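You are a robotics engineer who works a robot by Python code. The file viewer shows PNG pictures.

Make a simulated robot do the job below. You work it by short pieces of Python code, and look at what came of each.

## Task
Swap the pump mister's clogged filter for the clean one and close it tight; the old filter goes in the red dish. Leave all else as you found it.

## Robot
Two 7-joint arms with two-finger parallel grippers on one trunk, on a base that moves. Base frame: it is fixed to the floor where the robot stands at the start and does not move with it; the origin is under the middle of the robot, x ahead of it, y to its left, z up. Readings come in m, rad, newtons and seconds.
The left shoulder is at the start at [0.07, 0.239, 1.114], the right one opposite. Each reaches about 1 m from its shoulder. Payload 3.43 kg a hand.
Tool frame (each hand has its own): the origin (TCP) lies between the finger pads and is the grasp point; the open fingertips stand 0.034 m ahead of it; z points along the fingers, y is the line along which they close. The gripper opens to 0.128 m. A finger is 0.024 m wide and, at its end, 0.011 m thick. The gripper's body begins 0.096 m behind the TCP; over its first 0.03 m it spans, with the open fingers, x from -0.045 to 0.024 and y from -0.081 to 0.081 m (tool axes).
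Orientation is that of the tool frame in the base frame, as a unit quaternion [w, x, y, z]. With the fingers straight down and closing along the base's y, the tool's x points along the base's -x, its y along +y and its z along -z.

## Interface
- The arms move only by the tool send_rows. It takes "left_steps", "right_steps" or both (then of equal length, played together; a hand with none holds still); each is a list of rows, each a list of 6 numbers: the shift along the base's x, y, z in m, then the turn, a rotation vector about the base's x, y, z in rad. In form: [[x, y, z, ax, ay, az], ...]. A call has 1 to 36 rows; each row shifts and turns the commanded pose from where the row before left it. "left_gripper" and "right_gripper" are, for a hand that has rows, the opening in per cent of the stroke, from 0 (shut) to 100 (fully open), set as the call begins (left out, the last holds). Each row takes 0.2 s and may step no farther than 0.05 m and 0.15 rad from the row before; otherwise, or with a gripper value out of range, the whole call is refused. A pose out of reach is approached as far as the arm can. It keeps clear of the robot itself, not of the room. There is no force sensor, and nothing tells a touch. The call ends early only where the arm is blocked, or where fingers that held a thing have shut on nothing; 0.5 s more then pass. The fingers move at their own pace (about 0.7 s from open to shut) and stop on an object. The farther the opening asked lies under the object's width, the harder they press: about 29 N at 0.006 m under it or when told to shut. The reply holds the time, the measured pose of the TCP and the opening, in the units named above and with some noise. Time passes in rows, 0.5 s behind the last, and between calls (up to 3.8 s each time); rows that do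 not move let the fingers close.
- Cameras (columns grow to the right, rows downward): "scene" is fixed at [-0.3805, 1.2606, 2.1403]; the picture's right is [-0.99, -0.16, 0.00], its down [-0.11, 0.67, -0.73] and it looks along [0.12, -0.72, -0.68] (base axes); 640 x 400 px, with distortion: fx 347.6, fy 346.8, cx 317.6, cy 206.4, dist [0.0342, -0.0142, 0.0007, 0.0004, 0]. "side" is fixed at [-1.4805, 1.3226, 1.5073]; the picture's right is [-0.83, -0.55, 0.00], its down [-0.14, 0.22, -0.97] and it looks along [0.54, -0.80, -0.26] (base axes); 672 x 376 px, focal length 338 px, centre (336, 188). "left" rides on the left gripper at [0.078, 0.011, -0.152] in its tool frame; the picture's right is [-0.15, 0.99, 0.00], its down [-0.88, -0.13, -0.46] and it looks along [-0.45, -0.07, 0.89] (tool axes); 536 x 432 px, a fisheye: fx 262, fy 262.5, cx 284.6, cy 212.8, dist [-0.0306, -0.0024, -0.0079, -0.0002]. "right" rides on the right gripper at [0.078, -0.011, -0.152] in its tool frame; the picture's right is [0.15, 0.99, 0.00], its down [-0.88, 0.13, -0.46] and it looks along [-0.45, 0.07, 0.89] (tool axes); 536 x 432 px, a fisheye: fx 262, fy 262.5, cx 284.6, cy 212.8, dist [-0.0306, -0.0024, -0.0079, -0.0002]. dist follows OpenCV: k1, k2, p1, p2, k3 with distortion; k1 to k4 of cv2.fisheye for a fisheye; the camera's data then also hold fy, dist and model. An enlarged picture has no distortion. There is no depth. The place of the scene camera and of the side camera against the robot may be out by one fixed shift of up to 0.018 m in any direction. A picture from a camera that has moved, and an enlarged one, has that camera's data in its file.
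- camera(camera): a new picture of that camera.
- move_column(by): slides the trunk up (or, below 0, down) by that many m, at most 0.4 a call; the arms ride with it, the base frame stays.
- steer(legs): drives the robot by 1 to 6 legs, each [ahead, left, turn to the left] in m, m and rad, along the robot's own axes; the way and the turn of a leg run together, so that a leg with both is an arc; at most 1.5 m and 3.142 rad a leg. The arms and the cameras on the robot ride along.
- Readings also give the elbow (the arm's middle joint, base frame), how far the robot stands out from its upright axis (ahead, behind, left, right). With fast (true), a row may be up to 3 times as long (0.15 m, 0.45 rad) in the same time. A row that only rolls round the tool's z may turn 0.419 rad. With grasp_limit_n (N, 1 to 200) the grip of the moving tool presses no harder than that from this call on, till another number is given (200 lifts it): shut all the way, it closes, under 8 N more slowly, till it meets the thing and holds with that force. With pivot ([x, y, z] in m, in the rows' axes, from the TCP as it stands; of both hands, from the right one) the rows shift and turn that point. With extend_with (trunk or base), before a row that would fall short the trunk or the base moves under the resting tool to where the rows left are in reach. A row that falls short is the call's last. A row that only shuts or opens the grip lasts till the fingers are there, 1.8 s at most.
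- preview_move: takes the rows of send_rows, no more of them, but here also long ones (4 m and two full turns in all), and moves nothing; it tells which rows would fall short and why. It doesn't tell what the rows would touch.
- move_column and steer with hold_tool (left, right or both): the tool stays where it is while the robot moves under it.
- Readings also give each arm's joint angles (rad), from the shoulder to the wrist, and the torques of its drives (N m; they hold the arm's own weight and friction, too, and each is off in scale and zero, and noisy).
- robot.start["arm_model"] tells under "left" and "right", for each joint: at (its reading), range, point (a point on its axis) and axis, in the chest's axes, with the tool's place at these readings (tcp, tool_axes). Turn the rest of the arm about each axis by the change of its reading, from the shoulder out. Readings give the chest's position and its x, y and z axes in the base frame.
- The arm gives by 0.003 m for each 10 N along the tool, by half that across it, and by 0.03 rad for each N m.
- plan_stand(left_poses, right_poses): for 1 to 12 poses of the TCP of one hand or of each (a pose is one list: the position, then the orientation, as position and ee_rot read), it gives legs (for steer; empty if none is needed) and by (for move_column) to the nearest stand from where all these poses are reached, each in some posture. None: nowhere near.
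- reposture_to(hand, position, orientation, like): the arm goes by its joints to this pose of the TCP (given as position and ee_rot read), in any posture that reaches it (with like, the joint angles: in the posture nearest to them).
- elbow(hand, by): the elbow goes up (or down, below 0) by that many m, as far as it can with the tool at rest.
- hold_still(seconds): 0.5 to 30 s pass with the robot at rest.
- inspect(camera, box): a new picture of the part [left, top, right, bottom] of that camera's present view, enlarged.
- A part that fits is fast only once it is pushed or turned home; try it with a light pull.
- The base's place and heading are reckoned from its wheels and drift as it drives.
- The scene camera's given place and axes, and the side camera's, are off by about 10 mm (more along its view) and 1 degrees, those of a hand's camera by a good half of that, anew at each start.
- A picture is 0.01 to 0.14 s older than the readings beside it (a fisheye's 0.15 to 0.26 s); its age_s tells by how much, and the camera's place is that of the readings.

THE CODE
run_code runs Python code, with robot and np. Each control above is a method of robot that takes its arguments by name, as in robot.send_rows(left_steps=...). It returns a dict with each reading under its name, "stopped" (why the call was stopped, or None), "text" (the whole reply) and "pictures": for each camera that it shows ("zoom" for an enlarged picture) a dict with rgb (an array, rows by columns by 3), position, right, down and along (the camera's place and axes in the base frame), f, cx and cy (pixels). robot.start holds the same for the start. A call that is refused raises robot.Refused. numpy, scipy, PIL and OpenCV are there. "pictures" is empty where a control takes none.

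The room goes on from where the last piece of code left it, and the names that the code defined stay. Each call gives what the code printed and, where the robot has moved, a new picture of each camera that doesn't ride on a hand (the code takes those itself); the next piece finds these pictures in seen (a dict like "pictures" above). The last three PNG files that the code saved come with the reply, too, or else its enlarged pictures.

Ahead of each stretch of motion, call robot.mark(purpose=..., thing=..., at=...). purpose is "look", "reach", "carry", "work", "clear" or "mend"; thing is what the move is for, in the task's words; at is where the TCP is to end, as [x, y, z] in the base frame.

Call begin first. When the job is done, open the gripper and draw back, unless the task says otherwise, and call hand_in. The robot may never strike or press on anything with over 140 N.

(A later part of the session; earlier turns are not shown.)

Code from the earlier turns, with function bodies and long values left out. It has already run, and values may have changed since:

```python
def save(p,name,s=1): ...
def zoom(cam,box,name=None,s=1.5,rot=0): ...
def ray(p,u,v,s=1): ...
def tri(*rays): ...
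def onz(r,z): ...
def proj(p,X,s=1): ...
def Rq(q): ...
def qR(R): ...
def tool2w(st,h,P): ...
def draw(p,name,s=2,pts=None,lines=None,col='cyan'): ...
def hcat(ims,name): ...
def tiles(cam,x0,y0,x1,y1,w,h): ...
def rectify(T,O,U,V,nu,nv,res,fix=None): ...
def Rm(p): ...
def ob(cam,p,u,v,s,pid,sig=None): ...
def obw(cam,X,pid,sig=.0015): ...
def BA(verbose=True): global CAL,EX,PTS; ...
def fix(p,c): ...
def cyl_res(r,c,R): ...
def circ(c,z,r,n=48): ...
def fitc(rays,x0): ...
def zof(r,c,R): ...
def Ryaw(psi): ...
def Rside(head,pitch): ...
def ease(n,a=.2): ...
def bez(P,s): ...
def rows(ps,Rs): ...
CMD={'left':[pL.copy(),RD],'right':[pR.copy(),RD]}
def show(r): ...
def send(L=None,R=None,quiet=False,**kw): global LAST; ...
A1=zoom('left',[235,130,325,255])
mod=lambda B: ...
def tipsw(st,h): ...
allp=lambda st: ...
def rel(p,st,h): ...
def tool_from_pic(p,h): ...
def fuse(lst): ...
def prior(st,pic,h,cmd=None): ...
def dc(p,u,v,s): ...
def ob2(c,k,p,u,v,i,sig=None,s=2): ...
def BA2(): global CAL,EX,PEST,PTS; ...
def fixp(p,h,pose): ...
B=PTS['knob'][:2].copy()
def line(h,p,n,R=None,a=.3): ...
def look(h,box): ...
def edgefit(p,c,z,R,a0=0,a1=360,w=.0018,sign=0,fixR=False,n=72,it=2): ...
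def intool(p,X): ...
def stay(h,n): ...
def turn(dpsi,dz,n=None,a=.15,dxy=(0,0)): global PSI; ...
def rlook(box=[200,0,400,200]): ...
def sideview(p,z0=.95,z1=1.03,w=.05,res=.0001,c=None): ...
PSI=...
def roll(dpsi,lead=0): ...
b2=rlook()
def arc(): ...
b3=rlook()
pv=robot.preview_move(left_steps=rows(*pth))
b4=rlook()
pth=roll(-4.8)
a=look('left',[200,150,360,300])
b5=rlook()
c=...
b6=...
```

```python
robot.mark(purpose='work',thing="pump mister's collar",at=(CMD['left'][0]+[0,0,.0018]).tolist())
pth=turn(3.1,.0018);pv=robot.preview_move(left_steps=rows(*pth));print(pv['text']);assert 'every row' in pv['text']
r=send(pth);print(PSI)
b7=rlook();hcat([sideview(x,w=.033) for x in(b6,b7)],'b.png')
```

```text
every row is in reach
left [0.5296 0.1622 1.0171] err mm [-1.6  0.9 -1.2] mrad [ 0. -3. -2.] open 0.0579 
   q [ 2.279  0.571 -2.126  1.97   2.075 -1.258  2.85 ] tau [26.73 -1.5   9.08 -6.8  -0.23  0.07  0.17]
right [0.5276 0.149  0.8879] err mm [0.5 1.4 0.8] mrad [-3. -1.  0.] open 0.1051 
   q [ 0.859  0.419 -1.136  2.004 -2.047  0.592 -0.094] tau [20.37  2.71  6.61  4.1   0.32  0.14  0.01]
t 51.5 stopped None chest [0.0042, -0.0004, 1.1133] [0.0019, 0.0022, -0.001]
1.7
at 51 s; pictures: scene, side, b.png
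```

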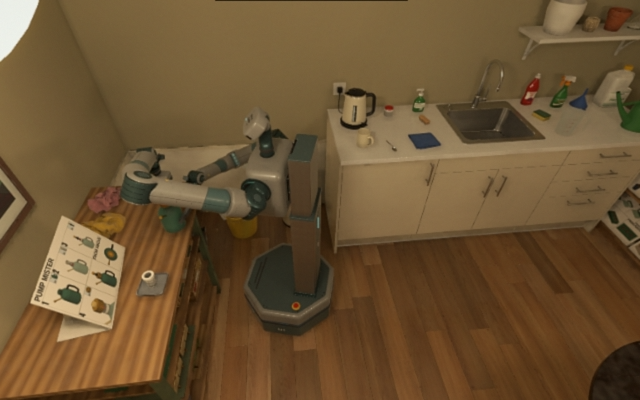

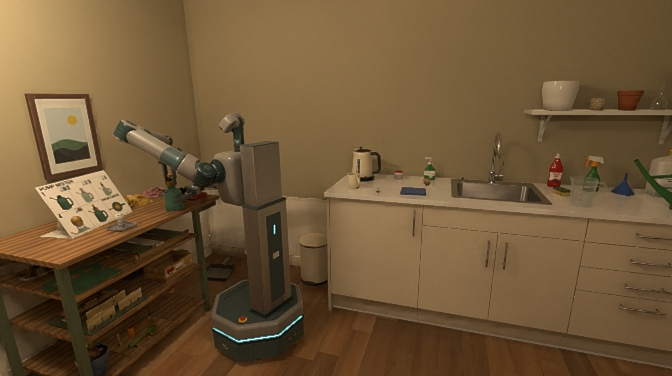

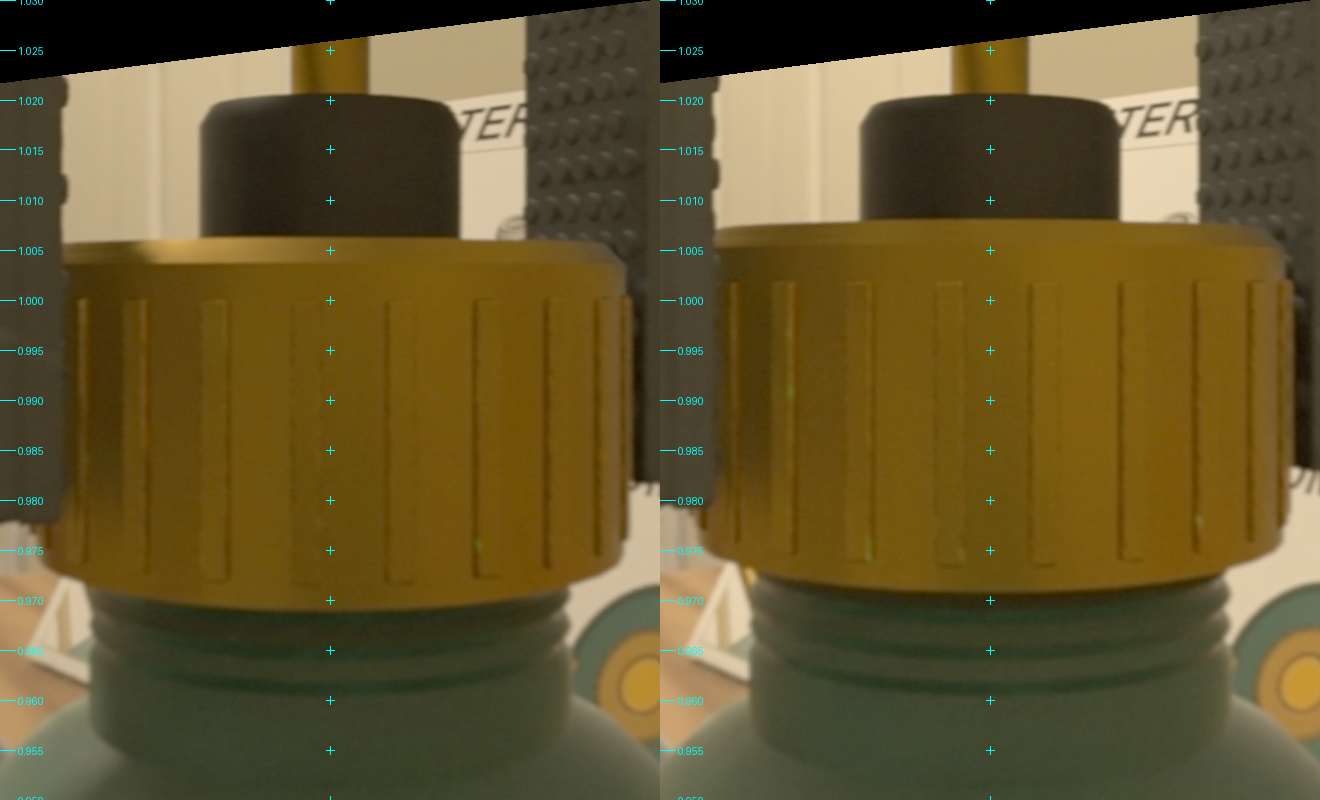

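```python
robot.mark(purpose='reach',thing="pump mister's collar",at=CMD['left'][0].tolist())
r=send(stay('left',1),left_gripper=58,quiet=True)
pth=roll(-5.9);pth[0].append(pth[0][-1]+[0,0,-.002]);pth[1].append(pth[1][-1])
r=send(pth)
a=look('left',[200,150,360,300]);b8=rlook()
for R_,sg in((.0148,1),(.0268,0)):
    c=edgefit(a,B+[.0005,0],1.0076,R_,*arc(),sign=sg);print(c,intool(a,[*c[0],1.0076]))
if np.linalg.norm(intool(a,[*c[0],1.0076])[:2])<.0016:
    r=send(stay('left',1),left_gripper=0,quiet=True)
    robot.mark(purpose='work',thing="pump mister's collar",at=(CMD['left'][0]+[0,0,.0035]).tolist())
    r=send(turn(3.3,.0035));print(PSI)
    b9=rlook();hcat([sideview(x,w=.033) for x in(b8,b9)],'b.png')
```

```text
left [0.5305 0.1629 1.0181] err mm [-0.7  1.6  1.8] mrad [0. 0. 4.] open 0.0741 
   q [ 1.772  0.658 -1.431  1.967  1.819 -1.749 -2.855] tau [24.69 -0.55  8.75 -2.51 -0.04  0.12  0.09]
right [0.5273 0.1489 0.8879] err mm [0.2 1.3 0.8] mrad [-3. -1.  0.] open 0.1051 
   q [ 0.859  0.419 -1.136  2.004 -2.049  0.59  -0.094] tau [20.59  2.45  7.11  3.86  0.47  0.19 -0.07]
t 56.2 stopped None chest [0.0039, -0.0003, 1.1136] [0.0019, 0.0022, -0.001]
left pic pose [0.5305 0.1624 1.0175] fused [0.5307 0.1623 1.0174]
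(array([0.5306, 0.1622]), np.float64(0.014899333780798739), np.float64(2.594340086106619e-05), 72) [0.     0.0001 0.0098]
(array([0.5305, 0.1623]), np.float64(0.026854491121235582), np.float64(3.538951330835441e-05), 72) [-0.0001  0.0002  0.0098]
left [0.531  0.1635 1.0223] err mm [-0.2  2.2  2.5] mrad [-1.  3.  2.] open 0.057 
   q [ 2.019  0.654 -1.759  1.965  1.929 -1.52   0.372] tau [23.74 -2.18  8.77 -4.04 -0.07  0.13  0.16]
right [0.5271 0.1489 0.8879] err mm [-0.   1.3  0.8] mrad [-3. -1.  0.] open 0.1051 
   q [ 0.855  0.419 -1.136  2.002 -2.049  0.588 -0.098] tau [20.17  2.67  6.87  4.41  0.05 -0.02  0.01]
t 63.3 stopped None chest [0.0046, 0.0006, 1.1145] [0.0019, 0.0022, -0.001]
-0.9000000000000004
at 63 s; pictures: scene, side, b.png
```

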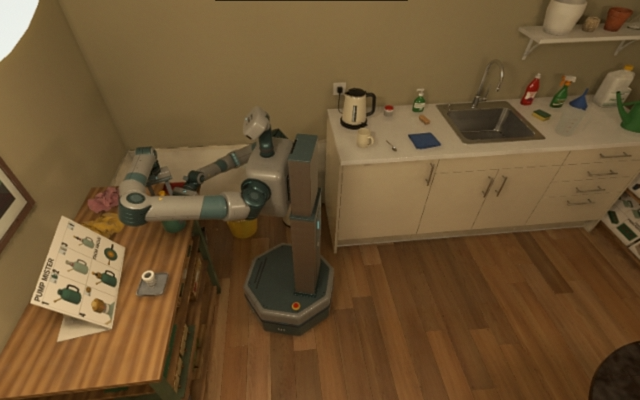

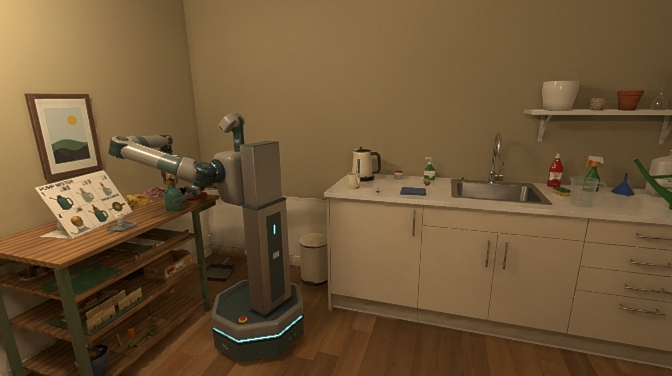

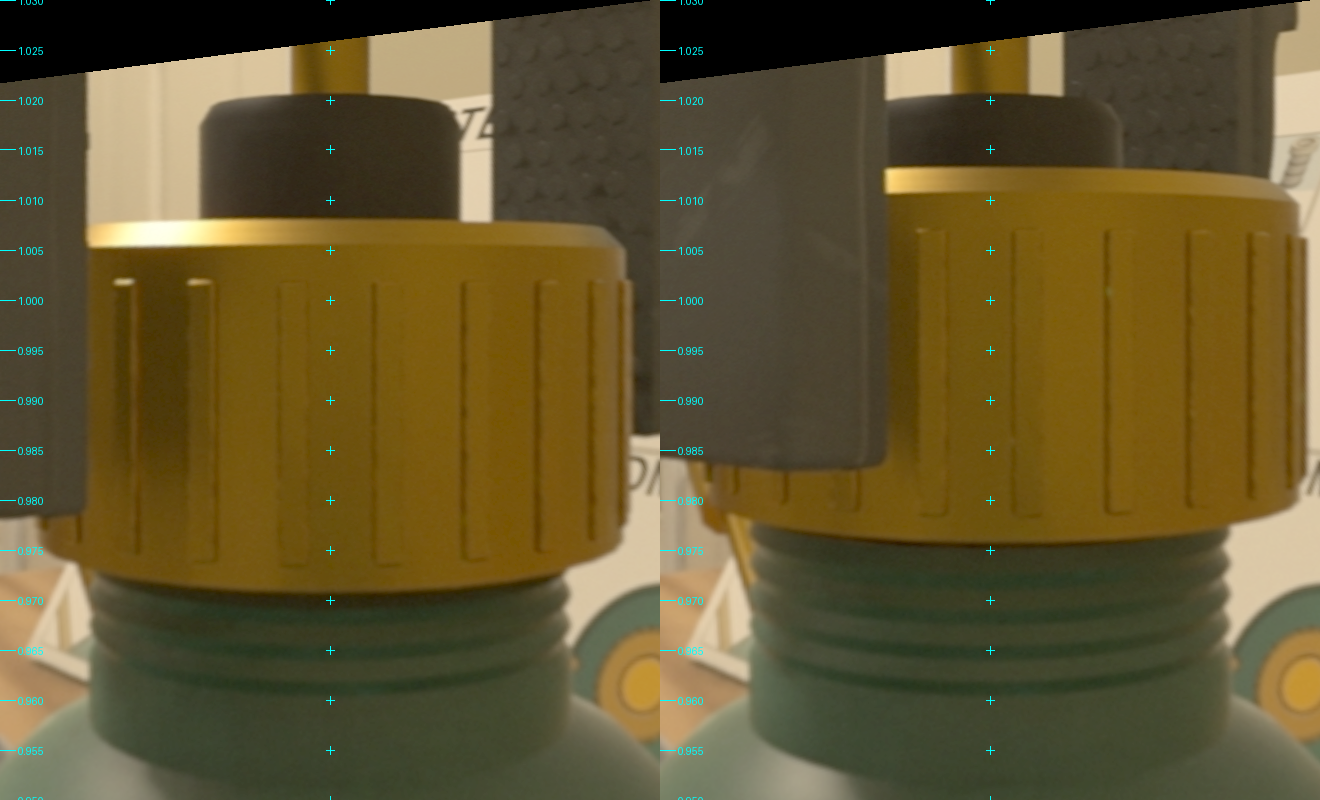

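```python
a=look('left',[225,165,335,275])
def fitz(p,c0,z0,Rtrue,a0,a1,sign=0,w=.0018):
    c,R,e,n=edgefit(p,c0,z0,Rtrue,a0,a1,sign=sign,w=w);X=p['position']+(np.r_[c,z0]-p['position'])*Rtrue/R
    return np.r_[c,z0],R,X,round(e*1e3,3),n
c1=fitz(a,a['pose'][0][:2],1.0118,.02685,*arc());print(c1,intool(a,c1[0]))
x=np.degrees(PSI)
c2=fitz(a,B,1.0445,.0136,x-90,x+90);print(c2,intool(a,c2[0]))
draw(a,'a.png',2,None,[circ(c1[0],1.0118,c1[1]),circ(c2[0],1.0445,c2[1]),circ(c2[0],1.0195,.0115),circ(c2[0],1.0343,c2[1])]);
a0=fixp(A1,'left',PEST[1,'left']);print(fitz(a0,B,1.0445,.0136,-240.6-90,-240.6+90))
```

```text
left pic pose [0.5314 0.1623 1.0211] fused [0.5312 0.1625 1.0212]
(array([0.5317, 0.1616, 1.0118]), np.float64(0.026871770188825903), array([0.5316, 0.1617, 1.0119]), np.float64(0.036), 71) [-0.001  -0.0002  0.0094]
(array([0.5312, 0.1617, 1.0445]), np.float64(0.013667104076503817), array([0.531 , 0.1621, 1.0452]), np.float64(0.053), 71) [-0.0005 -0.0005 -0.0233]
(array([0.5298, 0.1634, 1.0445]), np.float64(0.01374149234823088), array([0.5301, 0.1625, 1.0465]), np.float64(0.035), 72)
at 63 s; pictures: a.png
```

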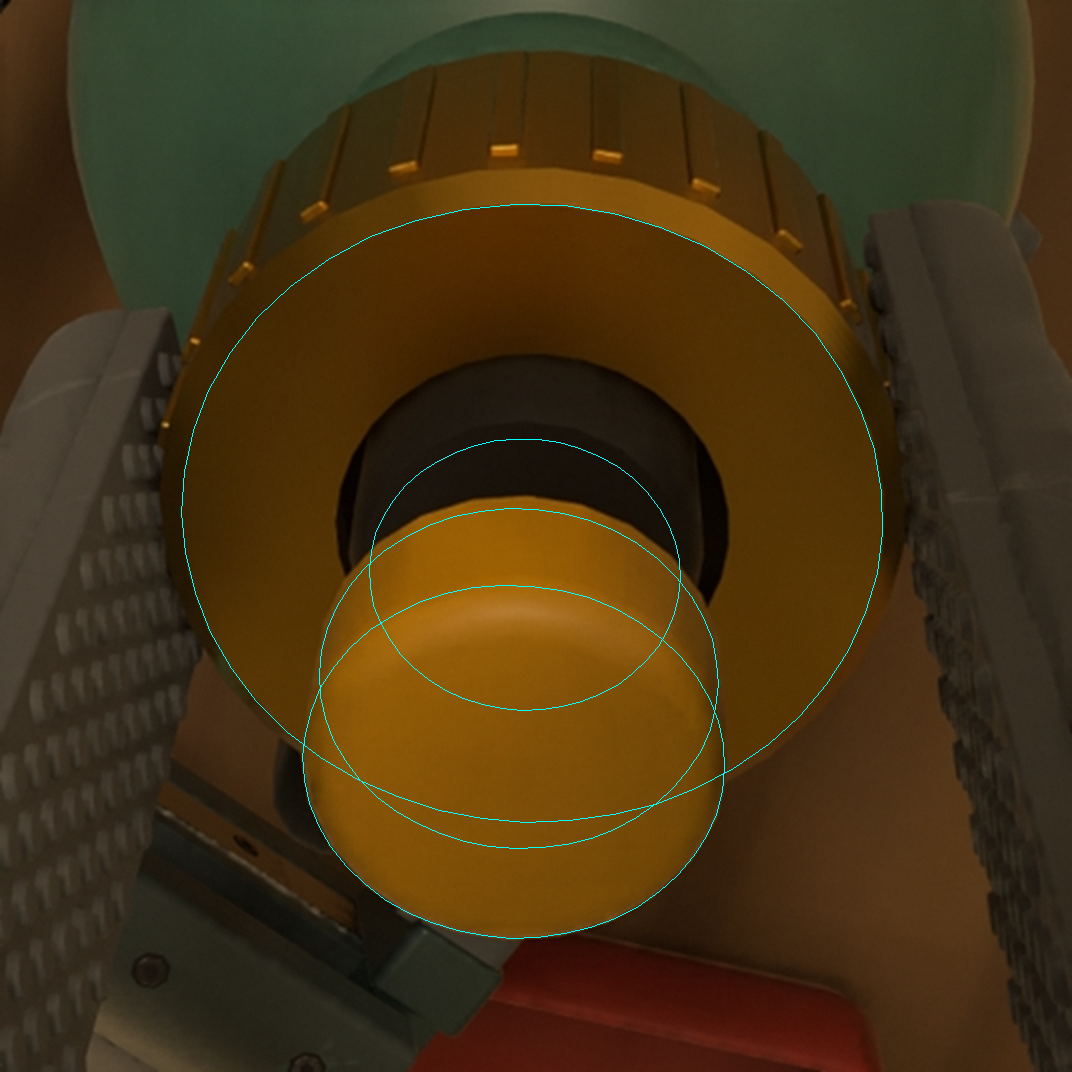

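```python
CP=np.array([.575,.355])
p0=CMD['left'][0].copy();s=ease(12,.25)
ps=[p0+np.array([-.0011,.0006,0])*min(1,t*6)+[0,0,.076*t] for t in s]
robot.mark(purpose='carry',thing="pump mister's collar",at=[*CP.tolist(),.859])
r=send((ps,[CMD['left'][1]]*len(ps)))
b=rlook();sideview(b).save('b.png');REF_OPEN=b
save(robot.camera(camera='left')['pictures']['left'],'a.png',1.6)
zoom('side',[145,150,205,212],'c.png',1.5);
```

```text
left [0.5302 0.1633 1.0946] err mm [ 0.1  1.4 -1.2] mrad [3. 1. 2.] open 0.057 
   q [ 2.122  0.634 -1.707  1.869  2.047 -1.63   0.325] tau [24.15 -2.48  9.12 -5.25  0.03 -0.01  0.02]
right [0.528  0.1475 0.8875] err mm [ 0.9 -0.1  0.4] mrad [-3. -1.  0.] open 0.1051 
   q [ 0.857  0.419 -1.136  2.004 -2.049  0.59  -0.096] tau [21.08  2.99  6.76  4.01  0.45  0.   -0.05]
t 66.0 stopped None chest [0.004, 0.0002, 1.1125] [0.0019, 0.0022, -0.001]
at 66 s; pictures: scene, side, b.png, a.png, c.png
```

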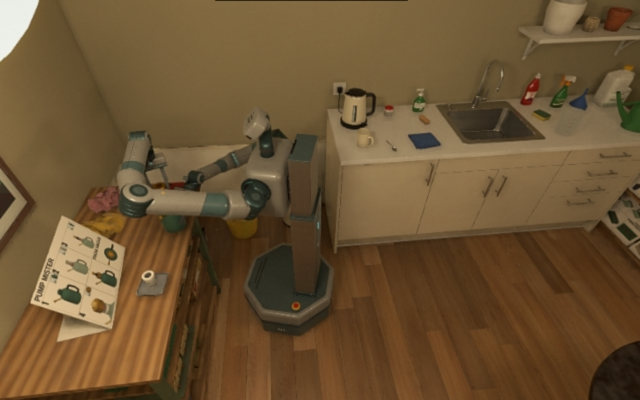

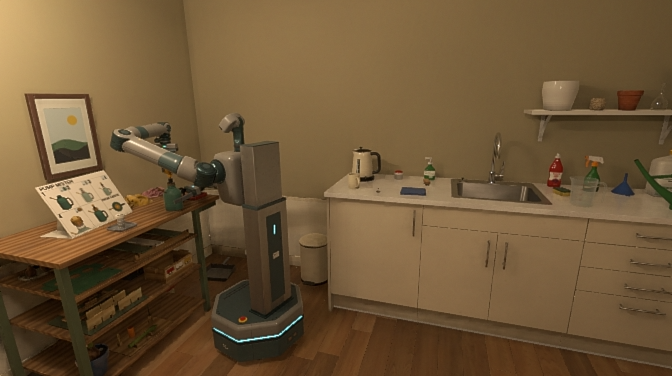

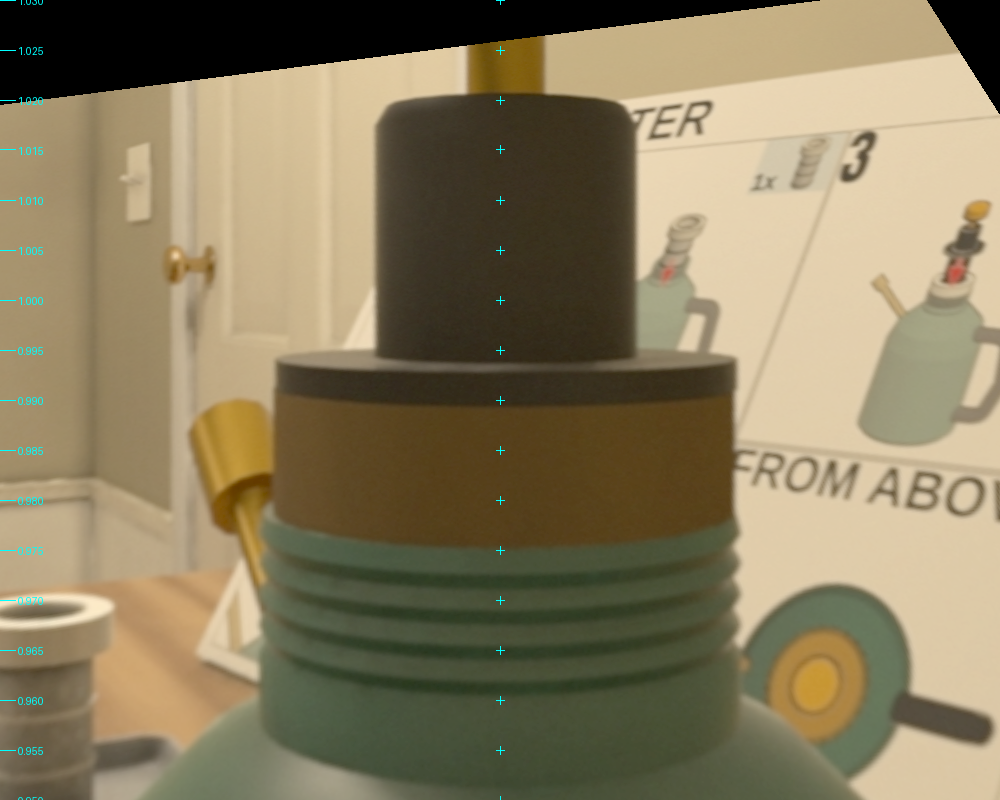

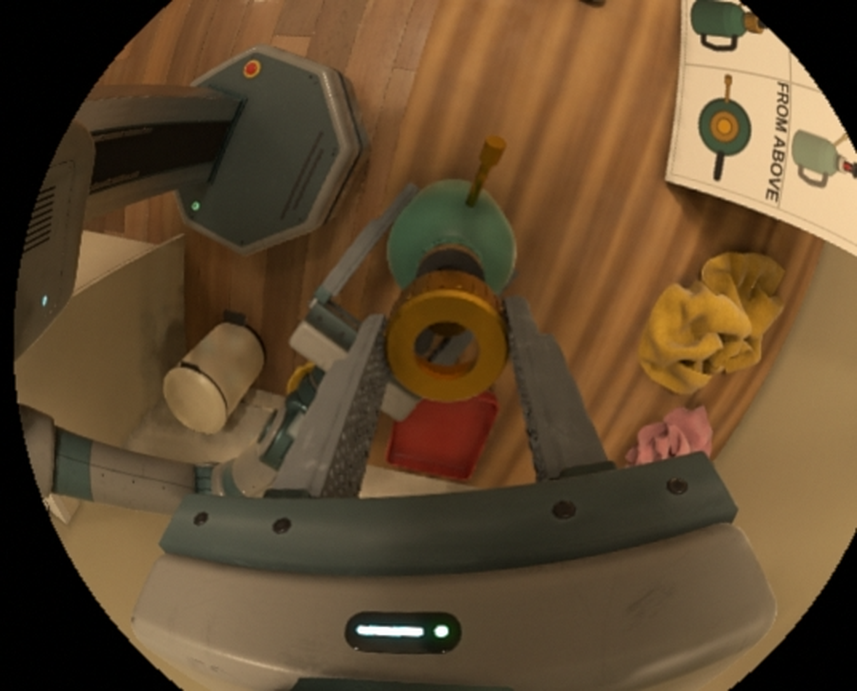

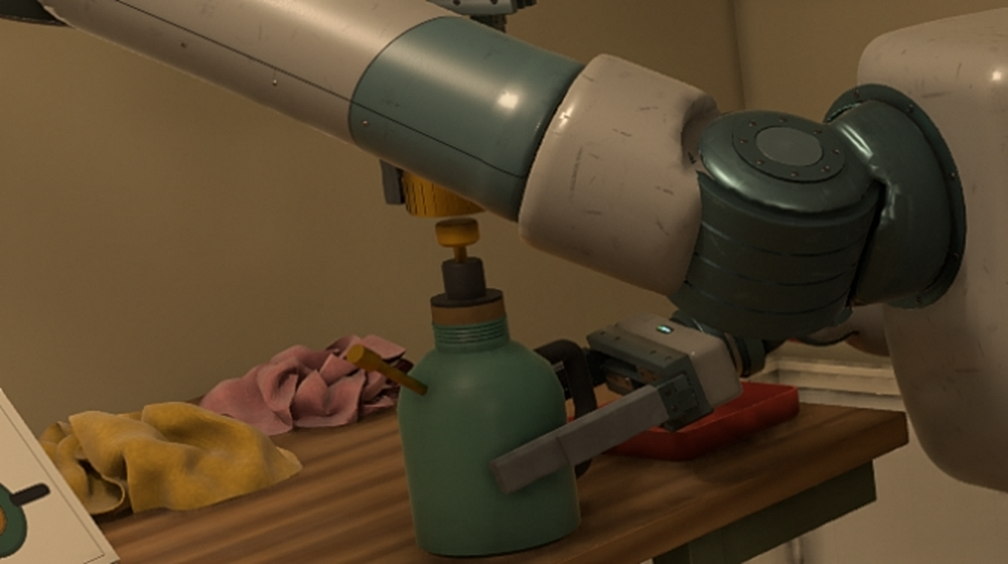

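```python
def curve(P,n,psi=None,a=.3,slow=True,yawspan=(0,1)):
    global PSI
    P=[CMD['left'][0]]+[np.array(p,float) for p in P];u=np.linspace(0,1,400);X=bez(P,u)
    L=np.r_[0,np.cumsum(np.linalg.norm(np.diff(X,axis=0),axis=1))];t=np.linspace(0,1,n+1)
    s=(10*t**3-15*t**4+6*t**5)*.5+.5*ease(n,a) if slow else ease(n,a)
    ps=np.stack([np.interp(s*L[-1],L,X[:,k]) for k in range(3)],1)
    psi=PSI if psi is None else psi
    y=np.interp(np.clip((t-yawspan[0])/(yawspan[1]-yawspan[0]),0,1),np.linspace(0,1,101),ease(100,.2))
    Rs=[Ryaw(PSI+(psi-PSI)*k) for k in y];return list(ps),Rs,psi
def go(c,**kw):
    global PSI
    pv=robot.preview_move(left_steps=rows(c[0],c[1]));assert 'every row' in pv['text'],pv['text']
    r=send((c[0],c[1]),**kw);PSI=c[2];return r
CP=np.array([.575,.36])
c=curve([[.56,.28,1.11],[*CP,1.09],[*CP,.98],[*CP,.8578]],17,psi=-1.745,yawspan=(.1,.75))
print(np.array(c[0]).round(3))
robot.mark(purpose='carry',thing="pump mister's collar",at=[*CP.tolist(),.858])
r=go(c)
zoom('scene',[110,215,180,275],'a.png',1.5);zoom('side',[110,195,160,230],'b.png',1.5)
a=look('left',[225,165,335,275]);zc=a['pose'][0][2]-.0094;c1=fitz(a,a['pose'][0][:2],zc,.02685,*arc());print(c1,intool(a,c1[0]))
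```

```text
[[0.53  0.162 1.096]
 [0.531 0.164 1.096]
 [0.532 0.171 1.097]
 [0.535 0.183 1.098]
 [0.54  0.203 1.099]
 [0.547 0.229 1.099]
 [0.554 0.261 1.095]
 [0.561 0.293 1.083]
 [0.567 0.321 1.061]
 [0.571 0.341 1.03 ]
 [0.573 0.352 0.994]
 [0.574 0.357 0.96 ]
 [0.575 0.359 0.927]
 [0.575 0.36  0.9  ]
 [0.575 0.36  0.88 ]
 [0.575 0.36  0.867]
 [0.575 0.36  0.86 ]
 [0.575 0.36  0.858]]
left [0.5737 0.3625 0.8596] err mm [-1.3  2.5  1.8] mrad [-2. -1.  3.] open 0.057 
   q [ 1.712  1.014 -1.805  1.861  1.606 -1.438 -0.908] tau [21.86 -0.93  9.56 -0.56  0.07  0.02  0.08]
right [0.5279 0.1476 0.8875] err mm [0.8 0.  0.4] mrad [-3. -1.  0.] open 0.1051 
   q [ 0.857  0.419 -1.136  2.004 -2.049  0.588 -0.096] tau [20.9   2.45  6.2   4.19  0.43 -0.14 -0.08]
t 69.7 stopped None chest [0.0033, 0.0017, 1.1141] [0.0019, 0.0022, -0.001]
left pic pose [0.5761 0.3618 0.8608] fused [0.5749 0.3615 0.8595]
(array([0.5746, 0.3605, 0.8501]), np.float64(0.02687027076950592), array([0.5746, 0.3606, 0.8503]), np.float64(0.031), 70) [-0.001  -0.0002  0.0094]
at 70 s; pictures: scene, side, a.png, b.png
```

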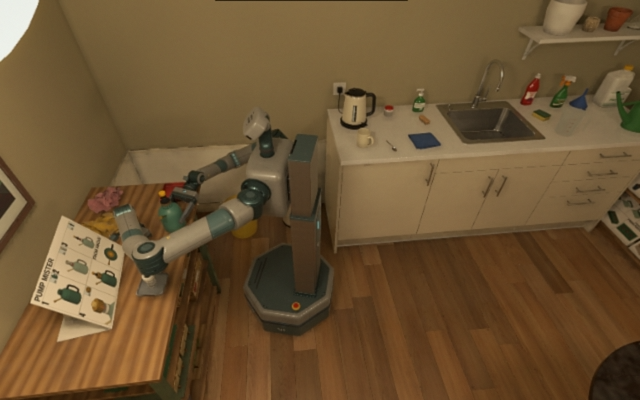

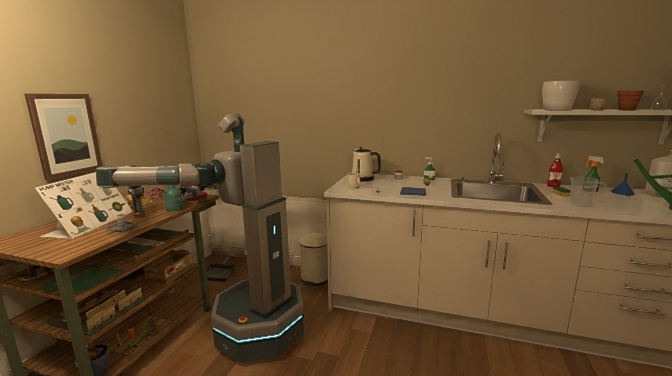

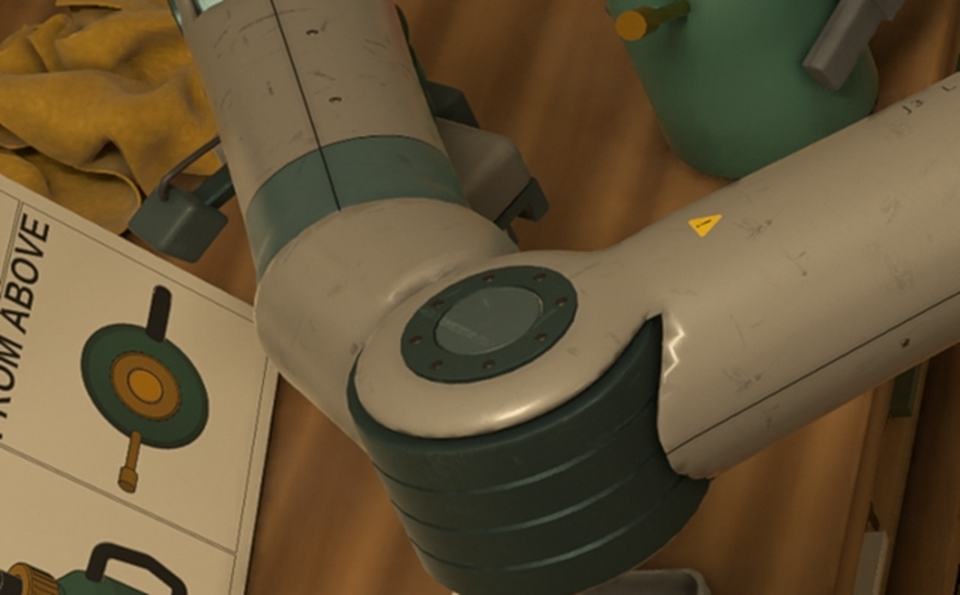

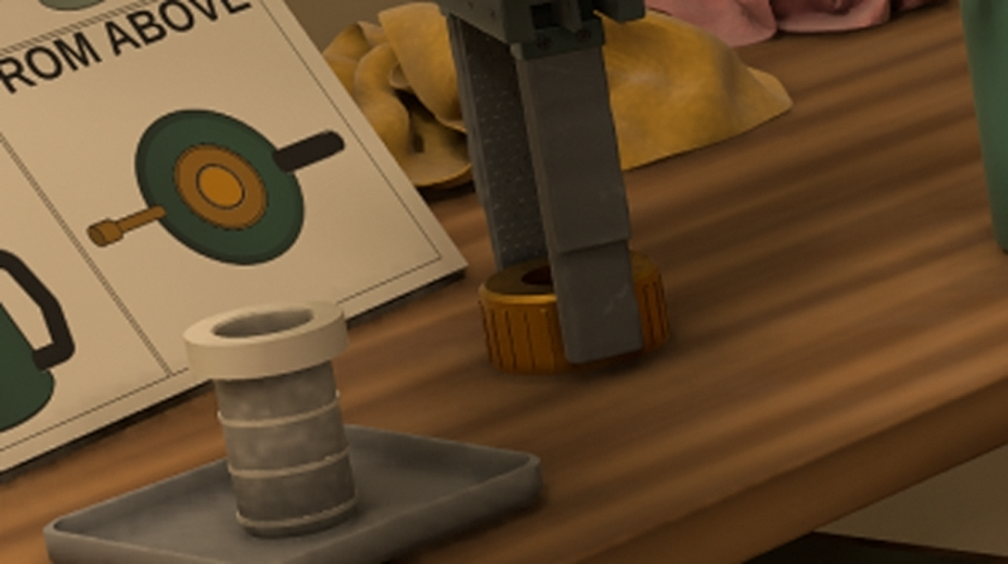

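```python
robot.mark(purpose='clear',thing="pump mister's collar",at=CMD['left'][0].tolist())
r=send(stay('left',1),left_gripper=58,quiet=True);CP_CMD=CMD['left'][0].copy()
a=look('left',[225,165,335,275]);zc=a['pose'][0][2]-.0094;c1=fitz(a,a['pose'][0][:2],zc,.02685,*arc());print(c1,intool(a,c1[0]))
BC=np.array([.5308,.1612])
c=curve([[*CP,1.0],[.572,.35,1.13],[.535,.19,1.10],[*BC,1.034]],15)
print(np.array(c[0]).round(3))
robot.mark(purpose='reach',thing="pump mister's pump",at=[*BC.tolist(),1.034])
r=go(c)
a=look('left',[225,150,335,260]);x=np.degrees(PSI)
c2=fitz(a,B,1.045,.0136,x-90,x+90);print(c2,intool(a,c2[0]))
c3=fitz(a,B,.995,.023,*arc());print(c3,intool(a,c3[0]))
draw(a,'a.png',1.6,None,[circ(c3[0],.995,c3[1]),circ(c2[0],1.045,c2[1])]);sideview(rlook()).save('b.png')
```

```text
left pic pose [0.5757 0.3612 0.8582] fused [0.5753 0.3612 0.8582]
(array([0.5747, 0.3598, 0.8488]), np.float64(0.027077989864611532), array([0.575 , 0.3605, 0.8502]), np.float64(0.03), 72) [-0.0014 -0.0004  0.0094]
[[0.575 0.36  0.858]
 [0.575 0.36  0.86 ]
 [0.575 0.36  0.87 ]
 [0.575 0.36  0.888]
 [0.575 0.359 0.915]
 [0.574 0.356 0.95 ]
 [0.572 0.349 0.989]
 [0.569 0.334 1.028]
 [0.563 0.309 1.061]
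 [0.555 0.272 1.08 ]
 [0.546 0.234 1.082]
 [0.539 0.201 1.072]
 [0.534 0.179 1.057]
 [0.532 0.167 1.044]
 [0.531 0.162 1.036]
 [0.531 0.161 1.034]]
left [0.5296 0.1626 1.0363] err mm [-1.2  1.4  2.3] mrad [2. 1. 3.] open 0.0741 
   q [ 1.977  0.658 -1.66   1.951  1.923 -1.602 -0.457] tau [24.56 -1.28  8.77 -3.64 -0.05  0.15  0.12]
right [0.5279 0.1479 0.8875] err mm [0.8 0.3 0.4] mrad [-1. -1.  2.] open 0.1051 
   q [ 0.857  0.419 -1.136  2.004 -2.049  0.588 -0.096] tau [20.93  3.19  6.79  3.94  0.41  0.12 -0.02]
t 74.2 stopped None chest [0.0037, 0.0004, 1.1127] [0.0019, 0.0022, -0.001]
left pic pose [0.5311 0.162  1.0349] fused [0.5305 0.162  1.0352]
(array([0.5301, 0.163 , 1.045 ]), np.float64(0.013372503714310993), array([0.5295, 0.1616, 1.0425]), np.float64(0.037), 72) [ 0.001  -0.0006 -0.0098]
(array([0.5304, 0.1641, 0.995 ]), np.float64(0.022563340304332803), array([0.5298, 0.1626, 0.9912]), np.float64(0.078), 71) [ 0.002  -0.0004  0.0402]
at 74 s; pictures: scene, side, a.png, b.png
```

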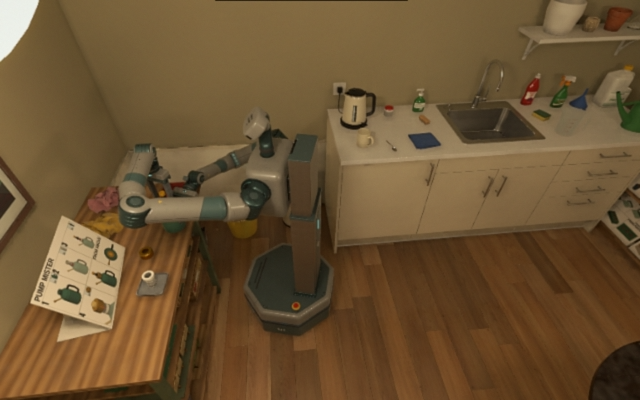

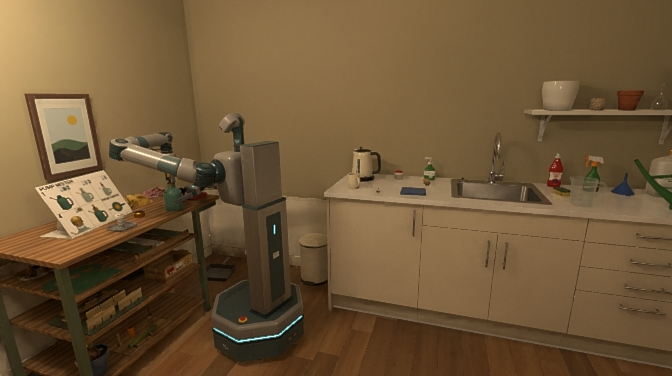

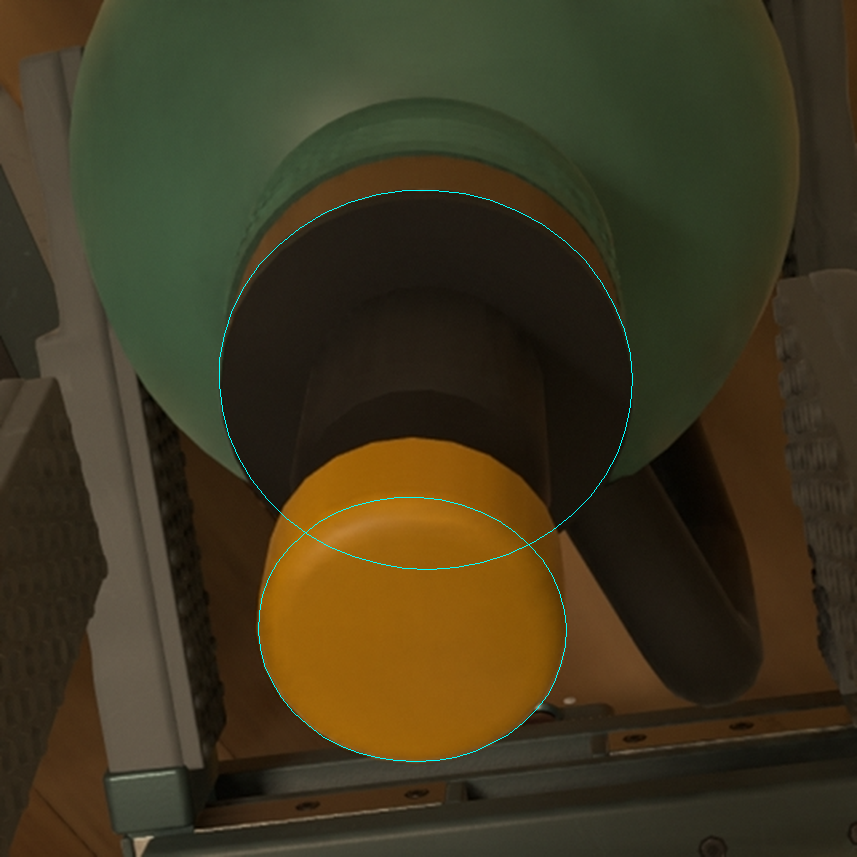

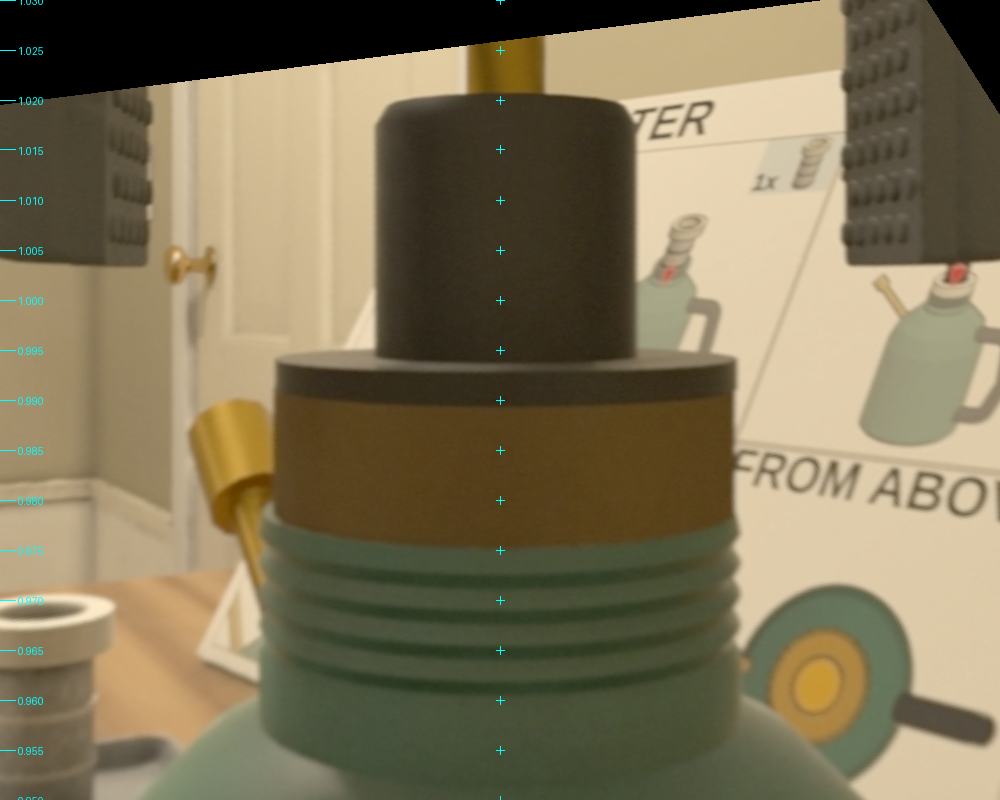

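```python
r=send(stay('left',1),left_gripper=0);PUMP_CMD=CMD['left'][0].copy()
aP0=look('left',[225,150,335,260]);bP0=rlook()
robot.mark(purpose='work',thing="pump mister's pump",at=(PUMP_CMD+[0,0,.012]).tolist())
r=send(line('left',PUMP_CMD+[0,0,.012],5))
b=rlook();hcat([sideview(x,w=.04) for x in(bP0,b)],'b.png')
```

```text
left [0.5297 0.1626 1.0363] err mm [-1.1  1.4  2.3] mrad [-1.  2.  3.] open 0.0261 
   q [ 1.977  0.658 -1.66   1.95   1.925 -1.602 -0.459] tau [24.11 -1.33  8.9  -3.58 -0.03 -0.01  0.  ]
right [0.5279 0.1479 0.8875] err mm [0.8 0.3 0.4] mrad [-3. -1.  0.] open 0.1051 
   q [ 0.857  0.419 -1.136  2.004 -2.049  0.588 -0.096] tau [20.74  3.26  6.85  3.78  0.44  0.08 -0.06]
t 74.9 stopped None chest [0.0037, 0.0004, 1.1127] [0.0019, 0.0022, -0.001]
left pic pose [0.5312 0.162  1.035 ] fused [0.5306 0.162  1.0352]
left [0.5303 0.1615 1.0485] err mm [-0.5  0.3  2.5] mrad [-1.  2.  3.] open 0.0261 
   q [ 1.99   0.653 -1.648  1.936  1.941 -1.62  -0.464] tau [25.16 -1.5   9.47 -4.75  0.04 -0.04 -0.02]
right [0.5279 0.1478 0.8875] err mm [0.8 0.2 0.4] mrad [-3. -1.  0.] open 0.1051 
   q [ 0.857  0.419 -1.136  2.004 -2.049  0.588 -0.096] tau [20.49  3.13  6.96  3.73  0.46 -0.14 -0.16]
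t 76.3 stopped None chest [0.0037, 0.0004, 1.1127] [0.0019, 0.0022, -0.001]
at 76 s; pictures: scene, side, b.png
```

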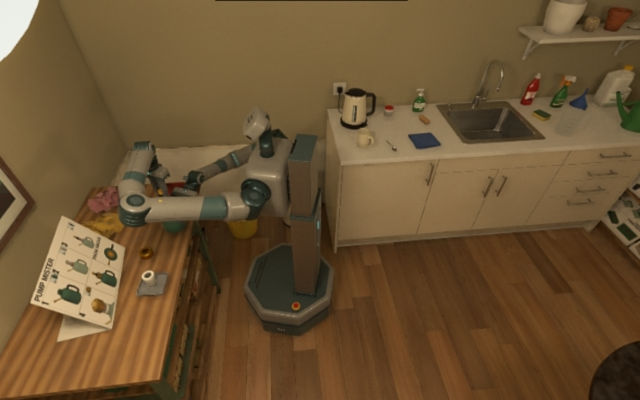

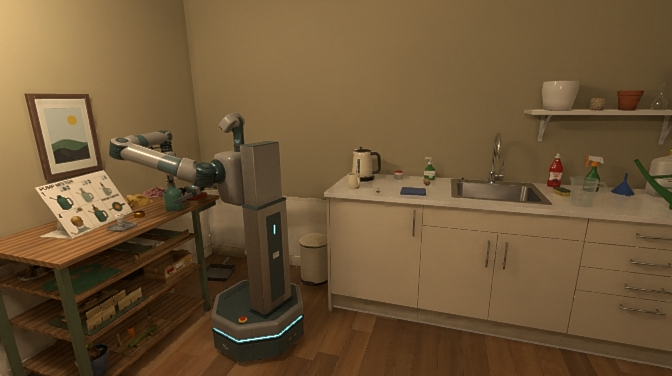

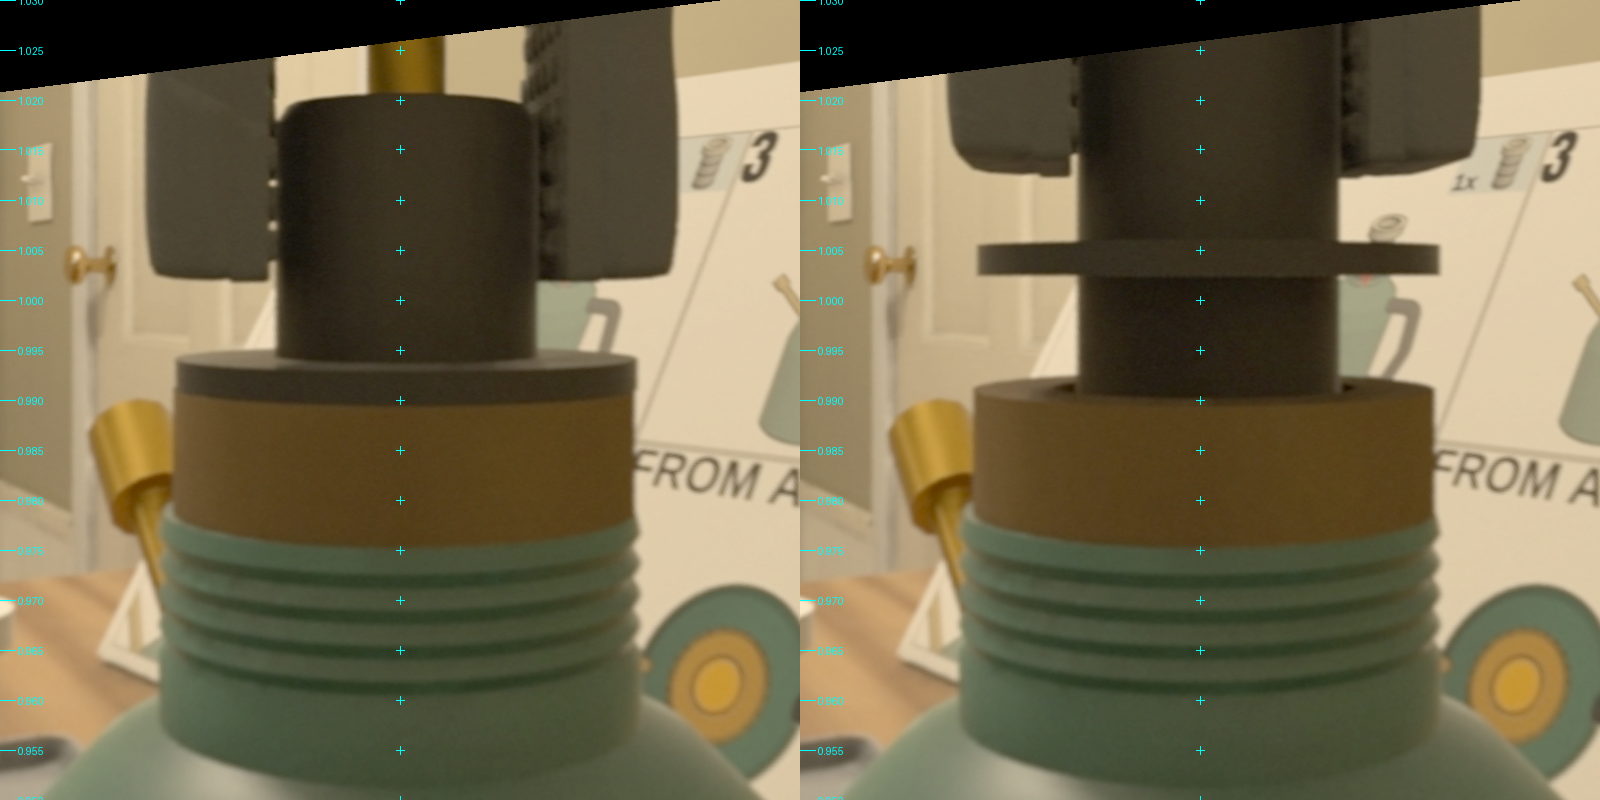

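```python
PP=np.array([.665,.20])
robot.mark(purpose='carry',thing="pump mister's pump",at=[*PP.tolist(),.925])
pth=line('left',PUMP_CMD+[0,0,.08],9);r=go((*pth,PSI))
bP1=rlook();sideview(bP1).save('b.png');aP1=look('left',[225,130,335,260]);draw(aP1,'a.png',1.6)
zoom('side',[145,150,205,212],'c.png',1.5);
```

```text
left [0.5301 0.1611 1.116 ] err mm [-0.7 -0.1  2. ] mrad [-1.  2.  3.] open 0.0261 
   q [ 2.08   0.628 -1.604  1.838  2.037 -1.714 -0.504] tau [25.06 -2.33  9.49 -5.08  0.02  0.03  0.  ]
right [0.5279 0.1477 0.8875] err mm [0.8 0.1 0.4] mrad [-3. -1.  0.] open 0.1051 
   q [ 0.857  0.419 -1.136  2.004 -2.049  0.588 -0.096] tau [21.01  2.99  6.88  4.1   0.14  0.36  0.1 ]
t 78.4 stopped None chest [0.0036, 0.0003, 1.1127] [0.0019, 0.0022, -0.001]
left pic pose [0.5315 0.1609 1.1142] fused [0.5308 0.1611 1.1148]
at 78 s; pictures: scene, side, b.png, a.png, c.png
```

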